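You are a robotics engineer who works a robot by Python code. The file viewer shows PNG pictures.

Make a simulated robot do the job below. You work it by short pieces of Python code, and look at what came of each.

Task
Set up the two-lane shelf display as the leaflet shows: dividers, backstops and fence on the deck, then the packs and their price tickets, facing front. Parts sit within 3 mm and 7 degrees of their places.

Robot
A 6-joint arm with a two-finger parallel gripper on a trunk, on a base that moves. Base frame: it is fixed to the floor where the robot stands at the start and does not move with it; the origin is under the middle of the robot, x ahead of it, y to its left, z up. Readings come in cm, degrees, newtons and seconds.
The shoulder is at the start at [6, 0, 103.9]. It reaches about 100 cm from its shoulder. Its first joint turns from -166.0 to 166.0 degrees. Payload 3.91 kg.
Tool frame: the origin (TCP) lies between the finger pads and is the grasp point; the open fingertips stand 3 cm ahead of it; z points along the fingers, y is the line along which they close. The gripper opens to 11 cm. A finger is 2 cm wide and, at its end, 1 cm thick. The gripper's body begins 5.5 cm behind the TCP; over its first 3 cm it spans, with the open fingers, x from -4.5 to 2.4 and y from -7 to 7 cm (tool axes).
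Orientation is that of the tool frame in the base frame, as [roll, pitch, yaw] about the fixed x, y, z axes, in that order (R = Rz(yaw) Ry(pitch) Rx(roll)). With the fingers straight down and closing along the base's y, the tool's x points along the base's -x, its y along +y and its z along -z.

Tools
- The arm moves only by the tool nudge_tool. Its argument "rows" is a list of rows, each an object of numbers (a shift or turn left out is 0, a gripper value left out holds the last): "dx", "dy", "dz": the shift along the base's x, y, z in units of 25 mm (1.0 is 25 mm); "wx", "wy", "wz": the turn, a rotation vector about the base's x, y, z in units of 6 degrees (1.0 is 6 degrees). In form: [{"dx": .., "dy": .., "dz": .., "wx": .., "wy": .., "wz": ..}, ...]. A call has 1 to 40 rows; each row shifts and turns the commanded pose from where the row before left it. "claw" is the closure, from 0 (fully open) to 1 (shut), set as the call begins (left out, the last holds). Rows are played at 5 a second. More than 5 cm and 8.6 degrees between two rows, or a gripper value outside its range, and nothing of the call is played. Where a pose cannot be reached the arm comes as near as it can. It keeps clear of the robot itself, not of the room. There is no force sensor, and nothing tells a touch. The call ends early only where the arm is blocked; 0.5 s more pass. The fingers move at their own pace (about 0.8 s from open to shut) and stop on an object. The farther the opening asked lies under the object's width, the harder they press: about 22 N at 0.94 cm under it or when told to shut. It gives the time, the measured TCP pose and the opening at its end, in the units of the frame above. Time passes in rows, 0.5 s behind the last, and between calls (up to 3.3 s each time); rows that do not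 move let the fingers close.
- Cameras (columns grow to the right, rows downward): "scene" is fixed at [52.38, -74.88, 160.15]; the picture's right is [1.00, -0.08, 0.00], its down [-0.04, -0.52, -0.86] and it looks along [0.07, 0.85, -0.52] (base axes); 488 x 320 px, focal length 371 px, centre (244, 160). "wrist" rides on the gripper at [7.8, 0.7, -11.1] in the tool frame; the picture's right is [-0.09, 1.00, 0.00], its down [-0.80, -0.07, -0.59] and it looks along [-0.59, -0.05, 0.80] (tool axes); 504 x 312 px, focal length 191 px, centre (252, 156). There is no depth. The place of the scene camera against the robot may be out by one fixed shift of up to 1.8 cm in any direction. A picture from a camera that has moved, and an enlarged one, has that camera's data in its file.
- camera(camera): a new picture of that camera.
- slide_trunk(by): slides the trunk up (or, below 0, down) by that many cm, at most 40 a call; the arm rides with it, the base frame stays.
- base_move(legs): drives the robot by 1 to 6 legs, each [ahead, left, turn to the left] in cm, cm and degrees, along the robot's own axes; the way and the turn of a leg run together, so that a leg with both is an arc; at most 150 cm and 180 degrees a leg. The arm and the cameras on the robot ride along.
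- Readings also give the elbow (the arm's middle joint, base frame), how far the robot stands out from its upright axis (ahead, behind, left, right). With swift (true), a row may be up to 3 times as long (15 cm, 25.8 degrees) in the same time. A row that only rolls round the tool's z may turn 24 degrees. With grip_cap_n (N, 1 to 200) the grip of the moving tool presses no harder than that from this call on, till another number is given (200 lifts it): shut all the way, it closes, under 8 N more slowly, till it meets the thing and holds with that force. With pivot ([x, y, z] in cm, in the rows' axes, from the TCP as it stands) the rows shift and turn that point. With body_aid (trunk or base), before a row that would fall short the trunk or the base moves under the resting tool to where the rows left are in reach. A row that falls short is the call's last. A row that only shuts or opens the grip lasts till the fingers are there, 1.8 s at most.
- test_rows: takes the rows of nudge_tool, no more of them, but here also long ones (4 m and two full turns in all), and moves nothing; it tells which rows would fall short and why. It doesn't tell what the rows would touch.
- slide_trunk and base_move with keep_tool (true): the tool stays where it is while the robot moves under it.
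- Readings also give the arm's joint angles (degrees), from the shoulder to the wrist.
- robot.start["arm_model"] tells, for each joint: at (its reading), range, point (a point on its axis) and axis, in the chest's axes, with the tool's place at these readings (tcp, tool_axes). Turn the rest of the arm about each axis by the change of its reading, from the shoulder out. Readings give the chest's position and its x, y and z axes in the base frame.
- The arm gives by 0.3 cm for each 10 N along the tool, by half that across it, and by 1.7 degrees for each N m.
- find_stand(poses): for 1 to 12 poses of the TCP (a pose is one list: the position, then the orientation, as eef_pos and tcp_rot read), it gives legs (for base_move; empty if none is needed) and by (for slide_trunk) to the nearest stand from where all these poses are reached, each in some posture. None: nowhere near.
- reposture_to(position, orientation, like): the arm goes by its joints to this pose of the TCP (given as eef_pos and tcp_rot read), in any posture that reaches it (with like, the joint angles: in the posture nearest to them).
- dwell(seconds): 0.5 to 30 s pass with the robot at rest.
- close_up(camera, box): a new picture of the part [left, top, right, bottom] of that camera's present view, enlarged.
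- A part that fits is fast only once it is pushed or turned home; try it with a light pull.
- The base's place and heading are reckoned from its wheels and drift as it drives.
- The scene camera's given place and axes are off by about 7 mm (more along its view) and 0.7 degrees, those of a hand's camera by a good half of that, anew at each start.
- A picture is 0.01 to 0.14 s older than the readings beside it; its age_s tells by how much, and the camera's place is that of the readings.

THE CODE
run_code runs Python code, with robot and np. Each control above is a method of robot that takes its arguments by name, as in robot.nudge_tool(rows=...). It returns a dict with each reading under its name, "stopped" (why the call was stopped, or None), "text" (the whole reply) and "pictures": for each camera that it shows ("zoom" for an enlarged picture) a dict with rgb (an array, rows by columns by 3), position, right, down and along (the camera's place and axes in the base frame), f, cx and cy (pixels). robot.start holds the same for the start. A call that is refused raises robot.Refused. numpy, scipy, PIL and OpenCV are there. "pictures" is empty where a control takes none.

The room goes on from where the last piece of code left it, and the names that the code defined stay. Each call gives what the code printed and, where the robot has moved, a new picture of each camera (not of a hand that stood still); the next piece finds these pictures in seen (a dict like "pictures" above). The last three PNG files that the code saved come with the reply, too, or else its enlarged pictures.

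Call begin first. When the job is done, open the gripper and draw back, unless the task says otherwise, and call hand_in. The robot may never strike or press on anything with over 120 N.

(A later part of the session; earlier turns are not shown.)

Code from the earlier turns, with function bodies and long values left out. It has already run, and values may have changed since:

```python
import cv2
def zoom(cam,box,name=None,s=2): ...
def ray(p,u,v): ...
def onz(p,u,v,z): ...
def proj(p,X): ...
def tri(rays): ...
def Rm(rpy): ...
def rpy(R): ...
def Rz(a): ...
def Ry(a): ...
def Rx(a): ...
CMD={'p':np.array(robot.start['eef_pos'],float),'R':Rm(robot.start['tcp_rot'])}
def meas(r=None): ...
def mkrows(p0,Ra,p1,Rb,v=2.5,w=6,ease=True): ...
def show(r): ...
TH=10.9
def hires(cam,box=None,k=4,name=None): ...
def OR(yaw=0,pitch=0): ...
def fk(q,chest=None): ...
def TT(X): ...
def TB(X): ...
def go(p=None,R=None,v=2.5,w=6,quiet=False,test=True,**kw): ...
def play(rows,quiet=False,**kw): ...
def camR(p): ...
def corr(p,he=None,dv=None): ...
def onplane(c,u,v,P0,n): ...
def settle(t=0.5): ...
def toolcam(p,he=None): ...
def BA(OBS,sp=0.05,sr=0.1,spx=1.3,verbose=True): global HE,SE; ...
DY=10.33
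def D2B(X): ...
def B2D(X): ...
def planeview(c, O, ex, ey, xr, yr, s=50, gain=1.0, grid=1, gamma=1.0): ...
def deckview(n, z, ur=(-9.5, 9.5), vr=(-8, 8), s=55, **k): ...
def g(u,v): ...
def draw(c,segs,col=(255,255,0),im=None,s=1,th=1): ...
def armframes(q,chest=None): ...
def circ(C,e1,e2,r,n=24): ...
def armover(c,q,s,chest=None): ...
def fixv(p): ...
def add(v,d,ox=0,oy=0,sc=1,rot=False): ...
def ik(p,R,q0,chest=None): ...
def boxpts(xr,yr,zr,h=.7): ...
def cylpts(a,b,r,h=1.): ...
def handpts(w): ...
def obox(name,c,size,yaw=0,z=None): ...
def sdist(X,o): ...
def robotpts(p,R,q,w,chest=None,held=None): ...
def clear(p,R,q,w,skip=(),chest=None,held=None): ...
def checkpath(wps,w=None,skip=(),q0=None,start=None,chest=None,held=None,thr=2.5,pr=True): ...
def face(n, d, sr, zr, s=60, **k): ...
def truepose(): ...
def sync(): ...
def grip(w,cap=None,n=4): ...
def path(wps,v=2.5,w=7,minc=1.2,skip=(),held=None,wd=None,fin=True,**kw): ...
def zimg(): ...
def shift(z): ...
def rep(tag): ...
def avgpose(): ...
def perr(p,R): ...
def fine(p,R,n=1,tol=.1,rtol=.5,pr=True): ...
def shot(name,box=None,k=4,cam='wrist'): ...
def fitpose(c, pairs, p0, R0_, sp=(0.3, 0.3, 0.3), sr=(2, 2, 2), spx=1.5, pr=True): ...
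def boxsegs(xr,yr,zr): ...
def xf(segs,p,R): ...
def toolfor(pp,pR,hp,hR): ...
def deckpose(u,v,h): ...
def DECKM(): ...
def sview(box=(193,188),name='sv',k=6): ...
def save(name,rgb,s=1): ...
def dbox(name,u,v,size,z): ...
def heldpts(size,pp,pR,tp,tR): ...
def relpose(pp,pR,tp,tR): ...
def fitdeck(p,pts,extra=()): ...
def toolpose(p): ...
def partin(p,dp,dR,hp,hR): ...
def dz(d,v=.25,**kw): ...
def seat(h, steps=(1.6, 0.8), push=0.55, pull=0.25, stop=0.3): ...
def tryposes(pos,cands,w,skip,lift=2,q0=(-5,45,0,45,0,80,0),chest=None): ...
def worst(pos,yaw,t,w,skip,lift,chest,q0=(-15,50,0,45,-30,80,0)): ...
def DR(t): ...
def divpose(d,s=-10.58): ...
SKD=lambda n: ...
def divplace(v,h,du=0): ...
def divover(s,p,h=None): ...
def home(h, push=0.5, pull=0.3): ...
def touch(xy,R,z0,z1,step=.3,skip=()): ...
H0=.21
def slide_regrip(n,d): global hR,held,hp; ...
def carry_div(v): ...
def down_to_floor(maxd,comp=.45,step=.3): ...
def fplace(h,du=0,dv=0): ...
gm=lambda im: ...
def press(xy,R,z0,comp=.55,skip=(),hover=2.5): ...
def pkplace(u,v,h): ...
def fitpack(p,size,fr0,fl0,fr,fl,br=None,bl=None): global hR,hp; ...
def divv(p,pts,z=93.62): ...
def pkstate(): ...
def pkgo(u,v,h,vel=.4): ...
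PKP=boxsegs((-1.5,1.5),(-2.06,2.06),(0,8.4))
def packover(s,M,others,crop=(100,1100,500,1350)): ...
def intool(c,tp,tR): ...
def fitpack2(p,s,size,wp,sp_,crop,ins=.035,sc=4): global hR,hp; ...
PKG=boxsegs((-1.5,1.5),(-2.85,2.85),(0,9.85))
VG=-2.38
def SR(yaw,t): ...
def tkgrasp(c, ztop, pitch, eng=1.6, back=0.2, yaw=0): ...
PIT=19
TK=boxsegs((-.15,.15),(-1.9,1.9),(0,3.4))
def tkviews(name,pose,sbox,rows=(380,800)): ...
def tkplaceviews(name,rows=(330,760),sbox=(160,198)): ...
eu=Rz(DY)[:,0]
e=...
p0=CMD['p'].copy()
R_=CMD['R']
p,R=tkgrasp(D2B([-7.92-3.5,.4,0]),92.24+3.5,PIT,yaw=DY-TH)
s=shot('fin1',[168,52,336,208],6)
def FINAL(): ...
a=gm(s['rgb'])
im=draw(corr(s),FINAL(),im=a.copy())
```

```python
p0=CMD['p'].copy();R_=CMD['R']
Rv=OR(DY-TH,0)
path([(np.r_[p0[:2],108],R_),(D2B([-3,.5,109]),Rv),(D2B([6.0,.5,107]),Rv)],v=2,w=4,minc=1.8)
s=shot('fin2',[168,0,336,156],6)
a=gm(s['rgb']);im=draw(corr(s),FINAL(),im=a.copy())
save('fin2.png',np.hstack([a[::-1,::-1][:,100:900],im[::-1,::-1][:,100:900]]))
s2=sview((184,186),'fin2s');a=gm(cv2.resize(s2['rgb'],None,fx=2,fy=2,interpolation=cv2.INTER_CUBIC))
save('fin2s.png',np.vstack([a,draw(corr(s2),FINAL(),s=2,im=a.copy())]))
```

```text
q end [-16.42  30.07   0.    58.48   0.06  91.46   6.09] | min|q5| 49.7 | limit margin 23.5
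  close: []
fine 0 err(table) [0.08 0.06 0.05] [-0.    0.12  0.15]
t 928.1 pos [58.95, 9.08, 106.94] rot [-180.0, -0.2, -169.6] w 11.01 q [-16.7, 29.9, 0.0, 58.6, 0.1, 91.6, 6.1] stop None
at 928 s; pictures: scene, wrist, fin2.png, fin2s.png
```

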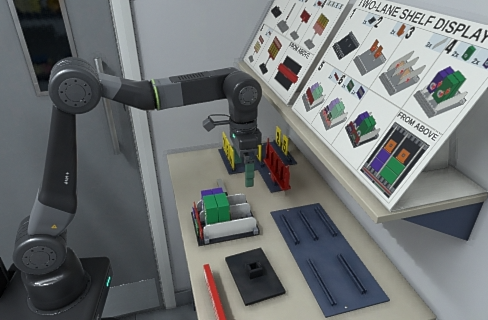

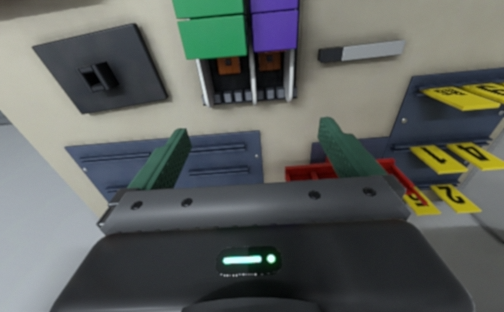

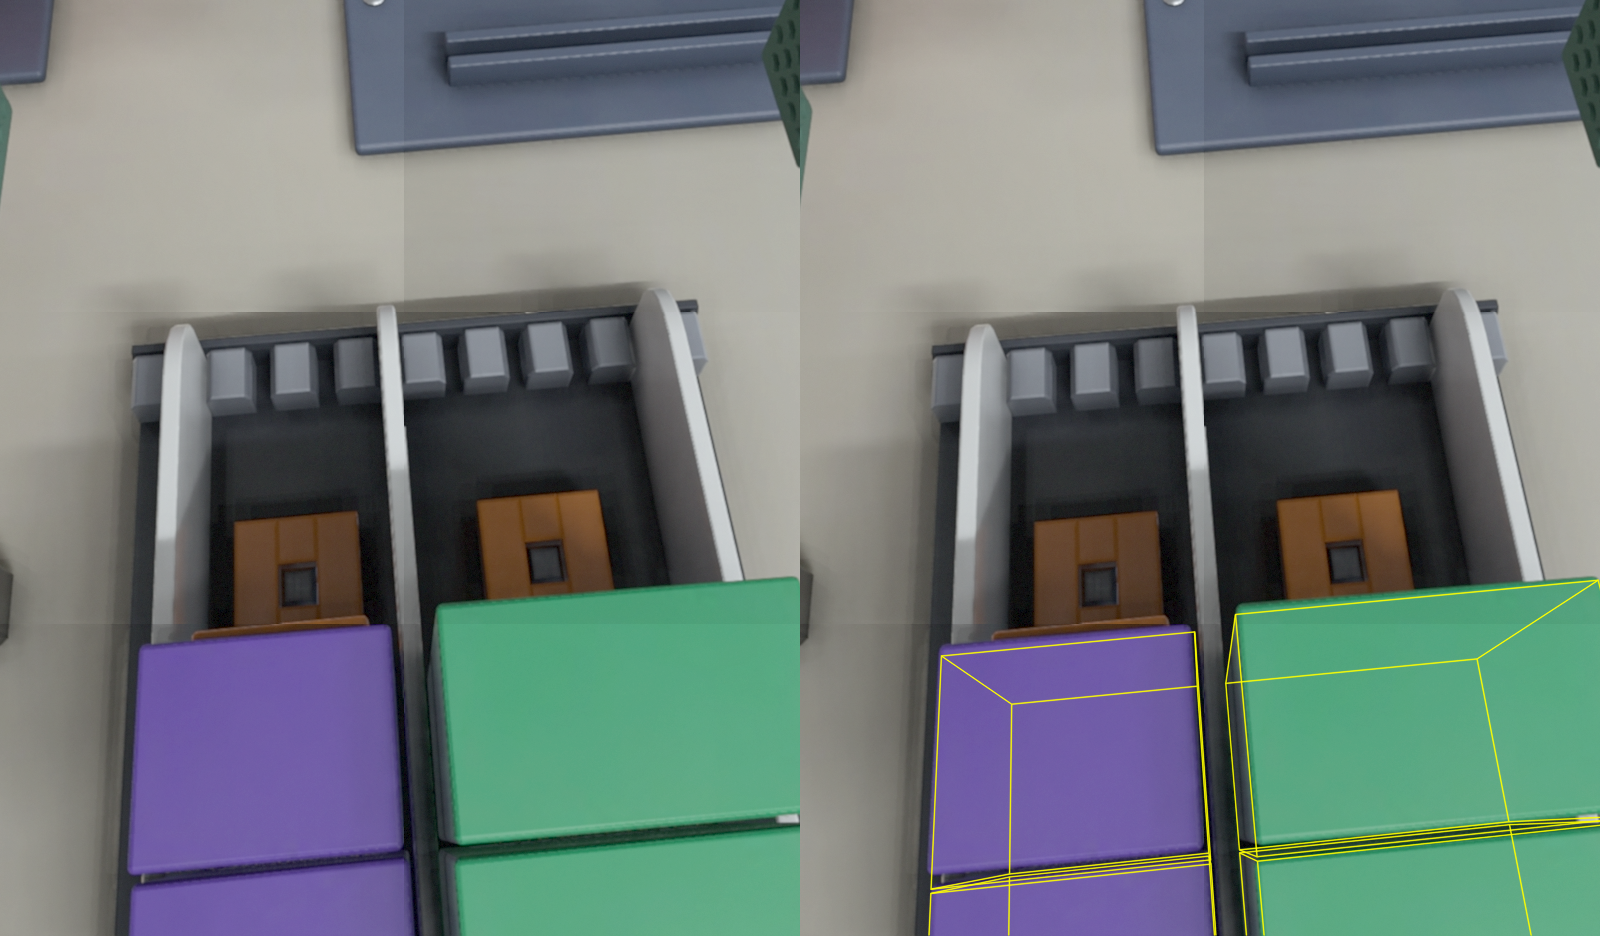

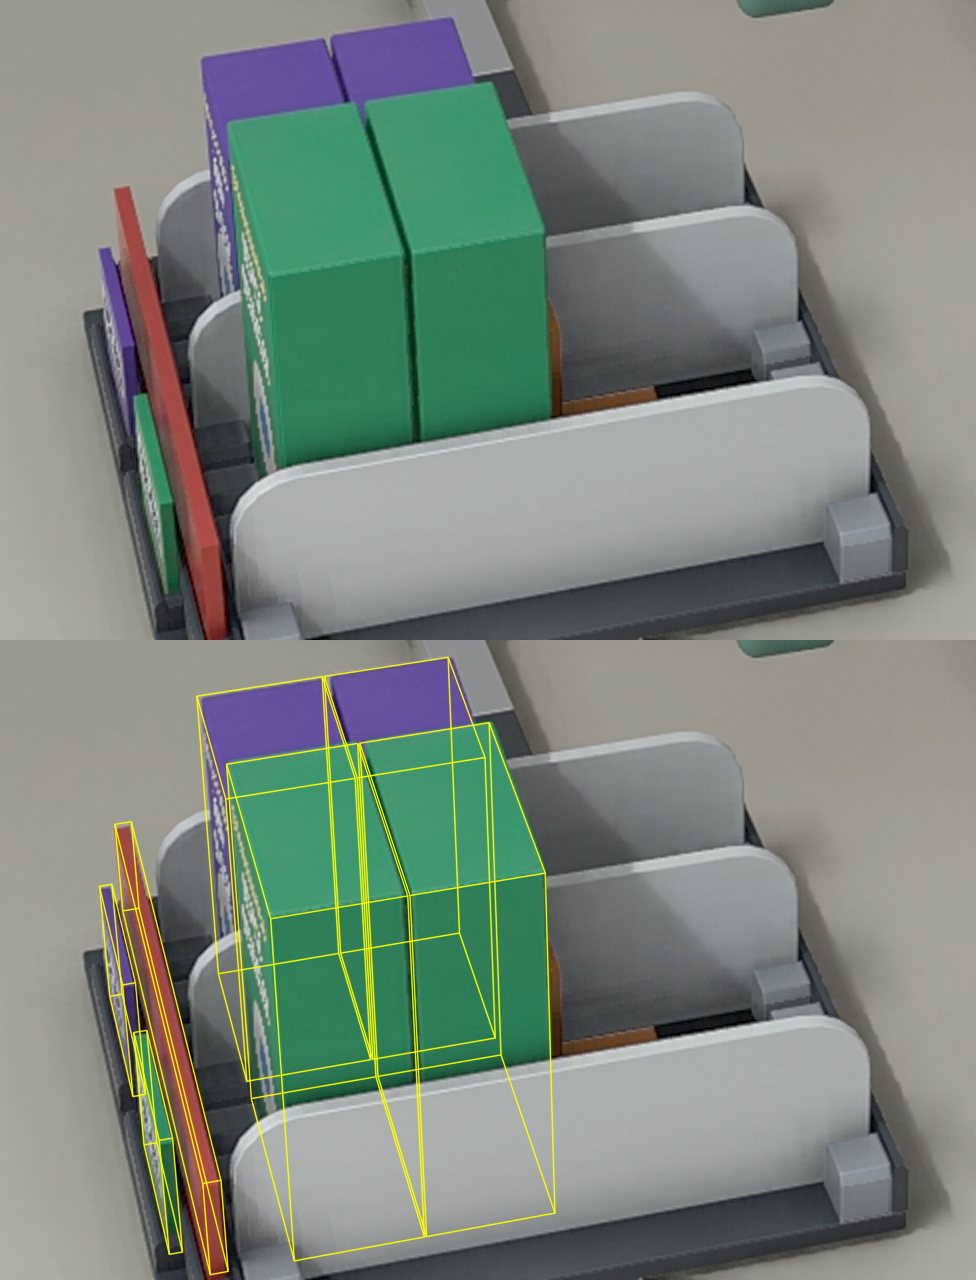

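```python
path([(D2B([-3,.5,111]),Rv),(D2B([-13,.5,116]),Rv)],v=2,w=4,minc=2,fin=False)
robot.dwell(seconds=2)
now=robot.camera(camera='scene')['pictures']['scene']['rgb'];st=robot.start['pictures']['scene']['rgb']
save('cmp.png',np.hstack([np.asarray(st)[110:320,150:410],np.asarray(now)[110:320,150:410]]),3.2)
```

```text
q end [-19.86   3.54   0.    76.45   0.06 100.01   9.54] | min|q5| 91.3 | limit margin 15.0
  close: []
t 932.5 pos [39.97, 5.63, 115.93] rot [179.9, -0.1, -169.6] w 11.01 q [-20.3, 3.5, 0.0, 76.4, 0.1, 100.2, 9.7] stop None
at 934 s; pictures: scene, wrist, cmp.png
```

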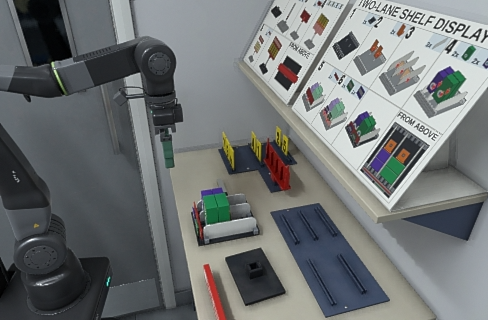

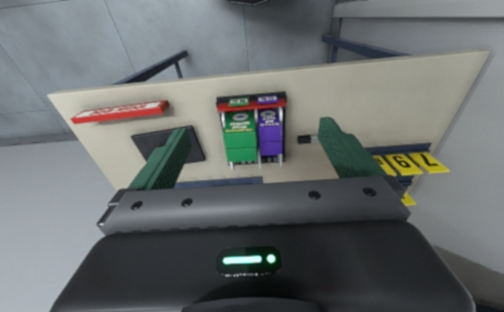

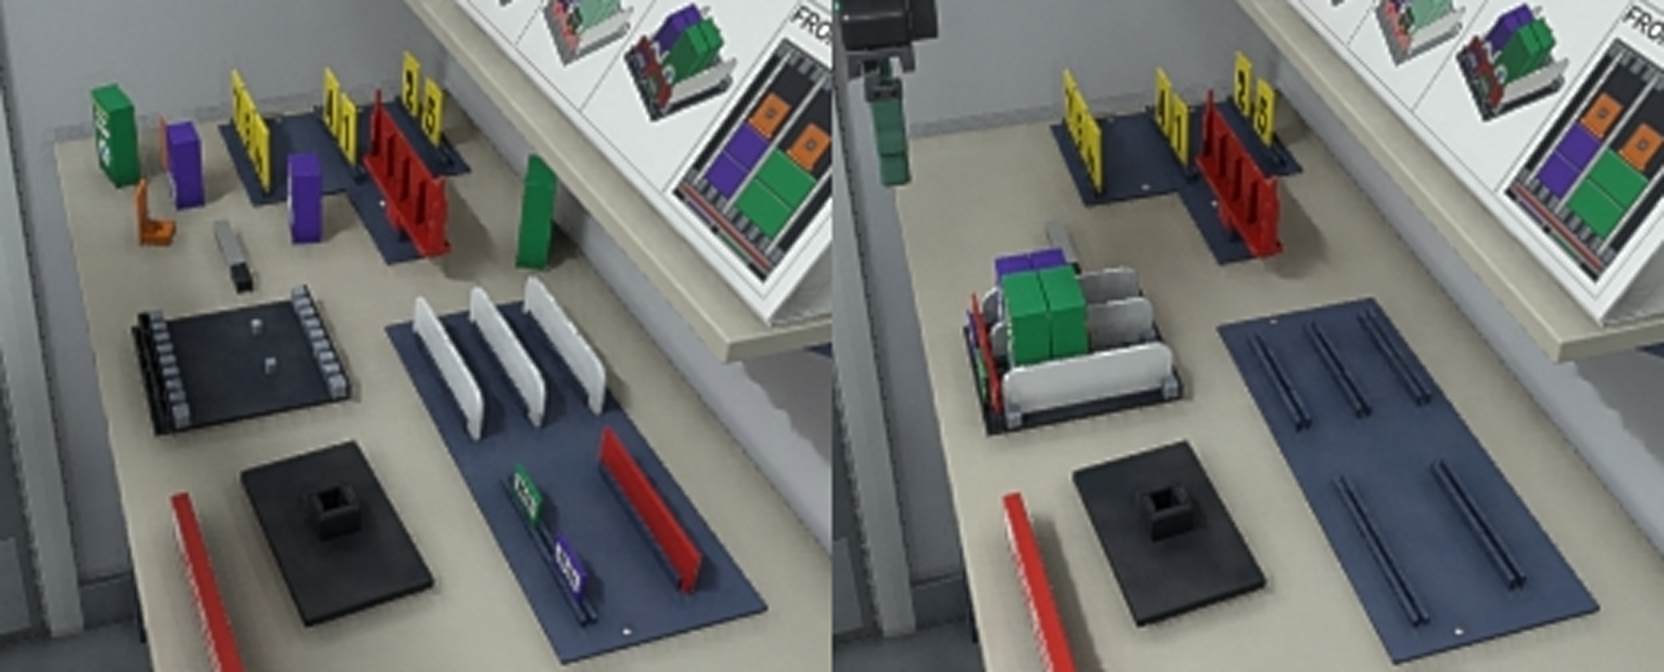

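Request:
hand_in()

```text
Handed in.
```

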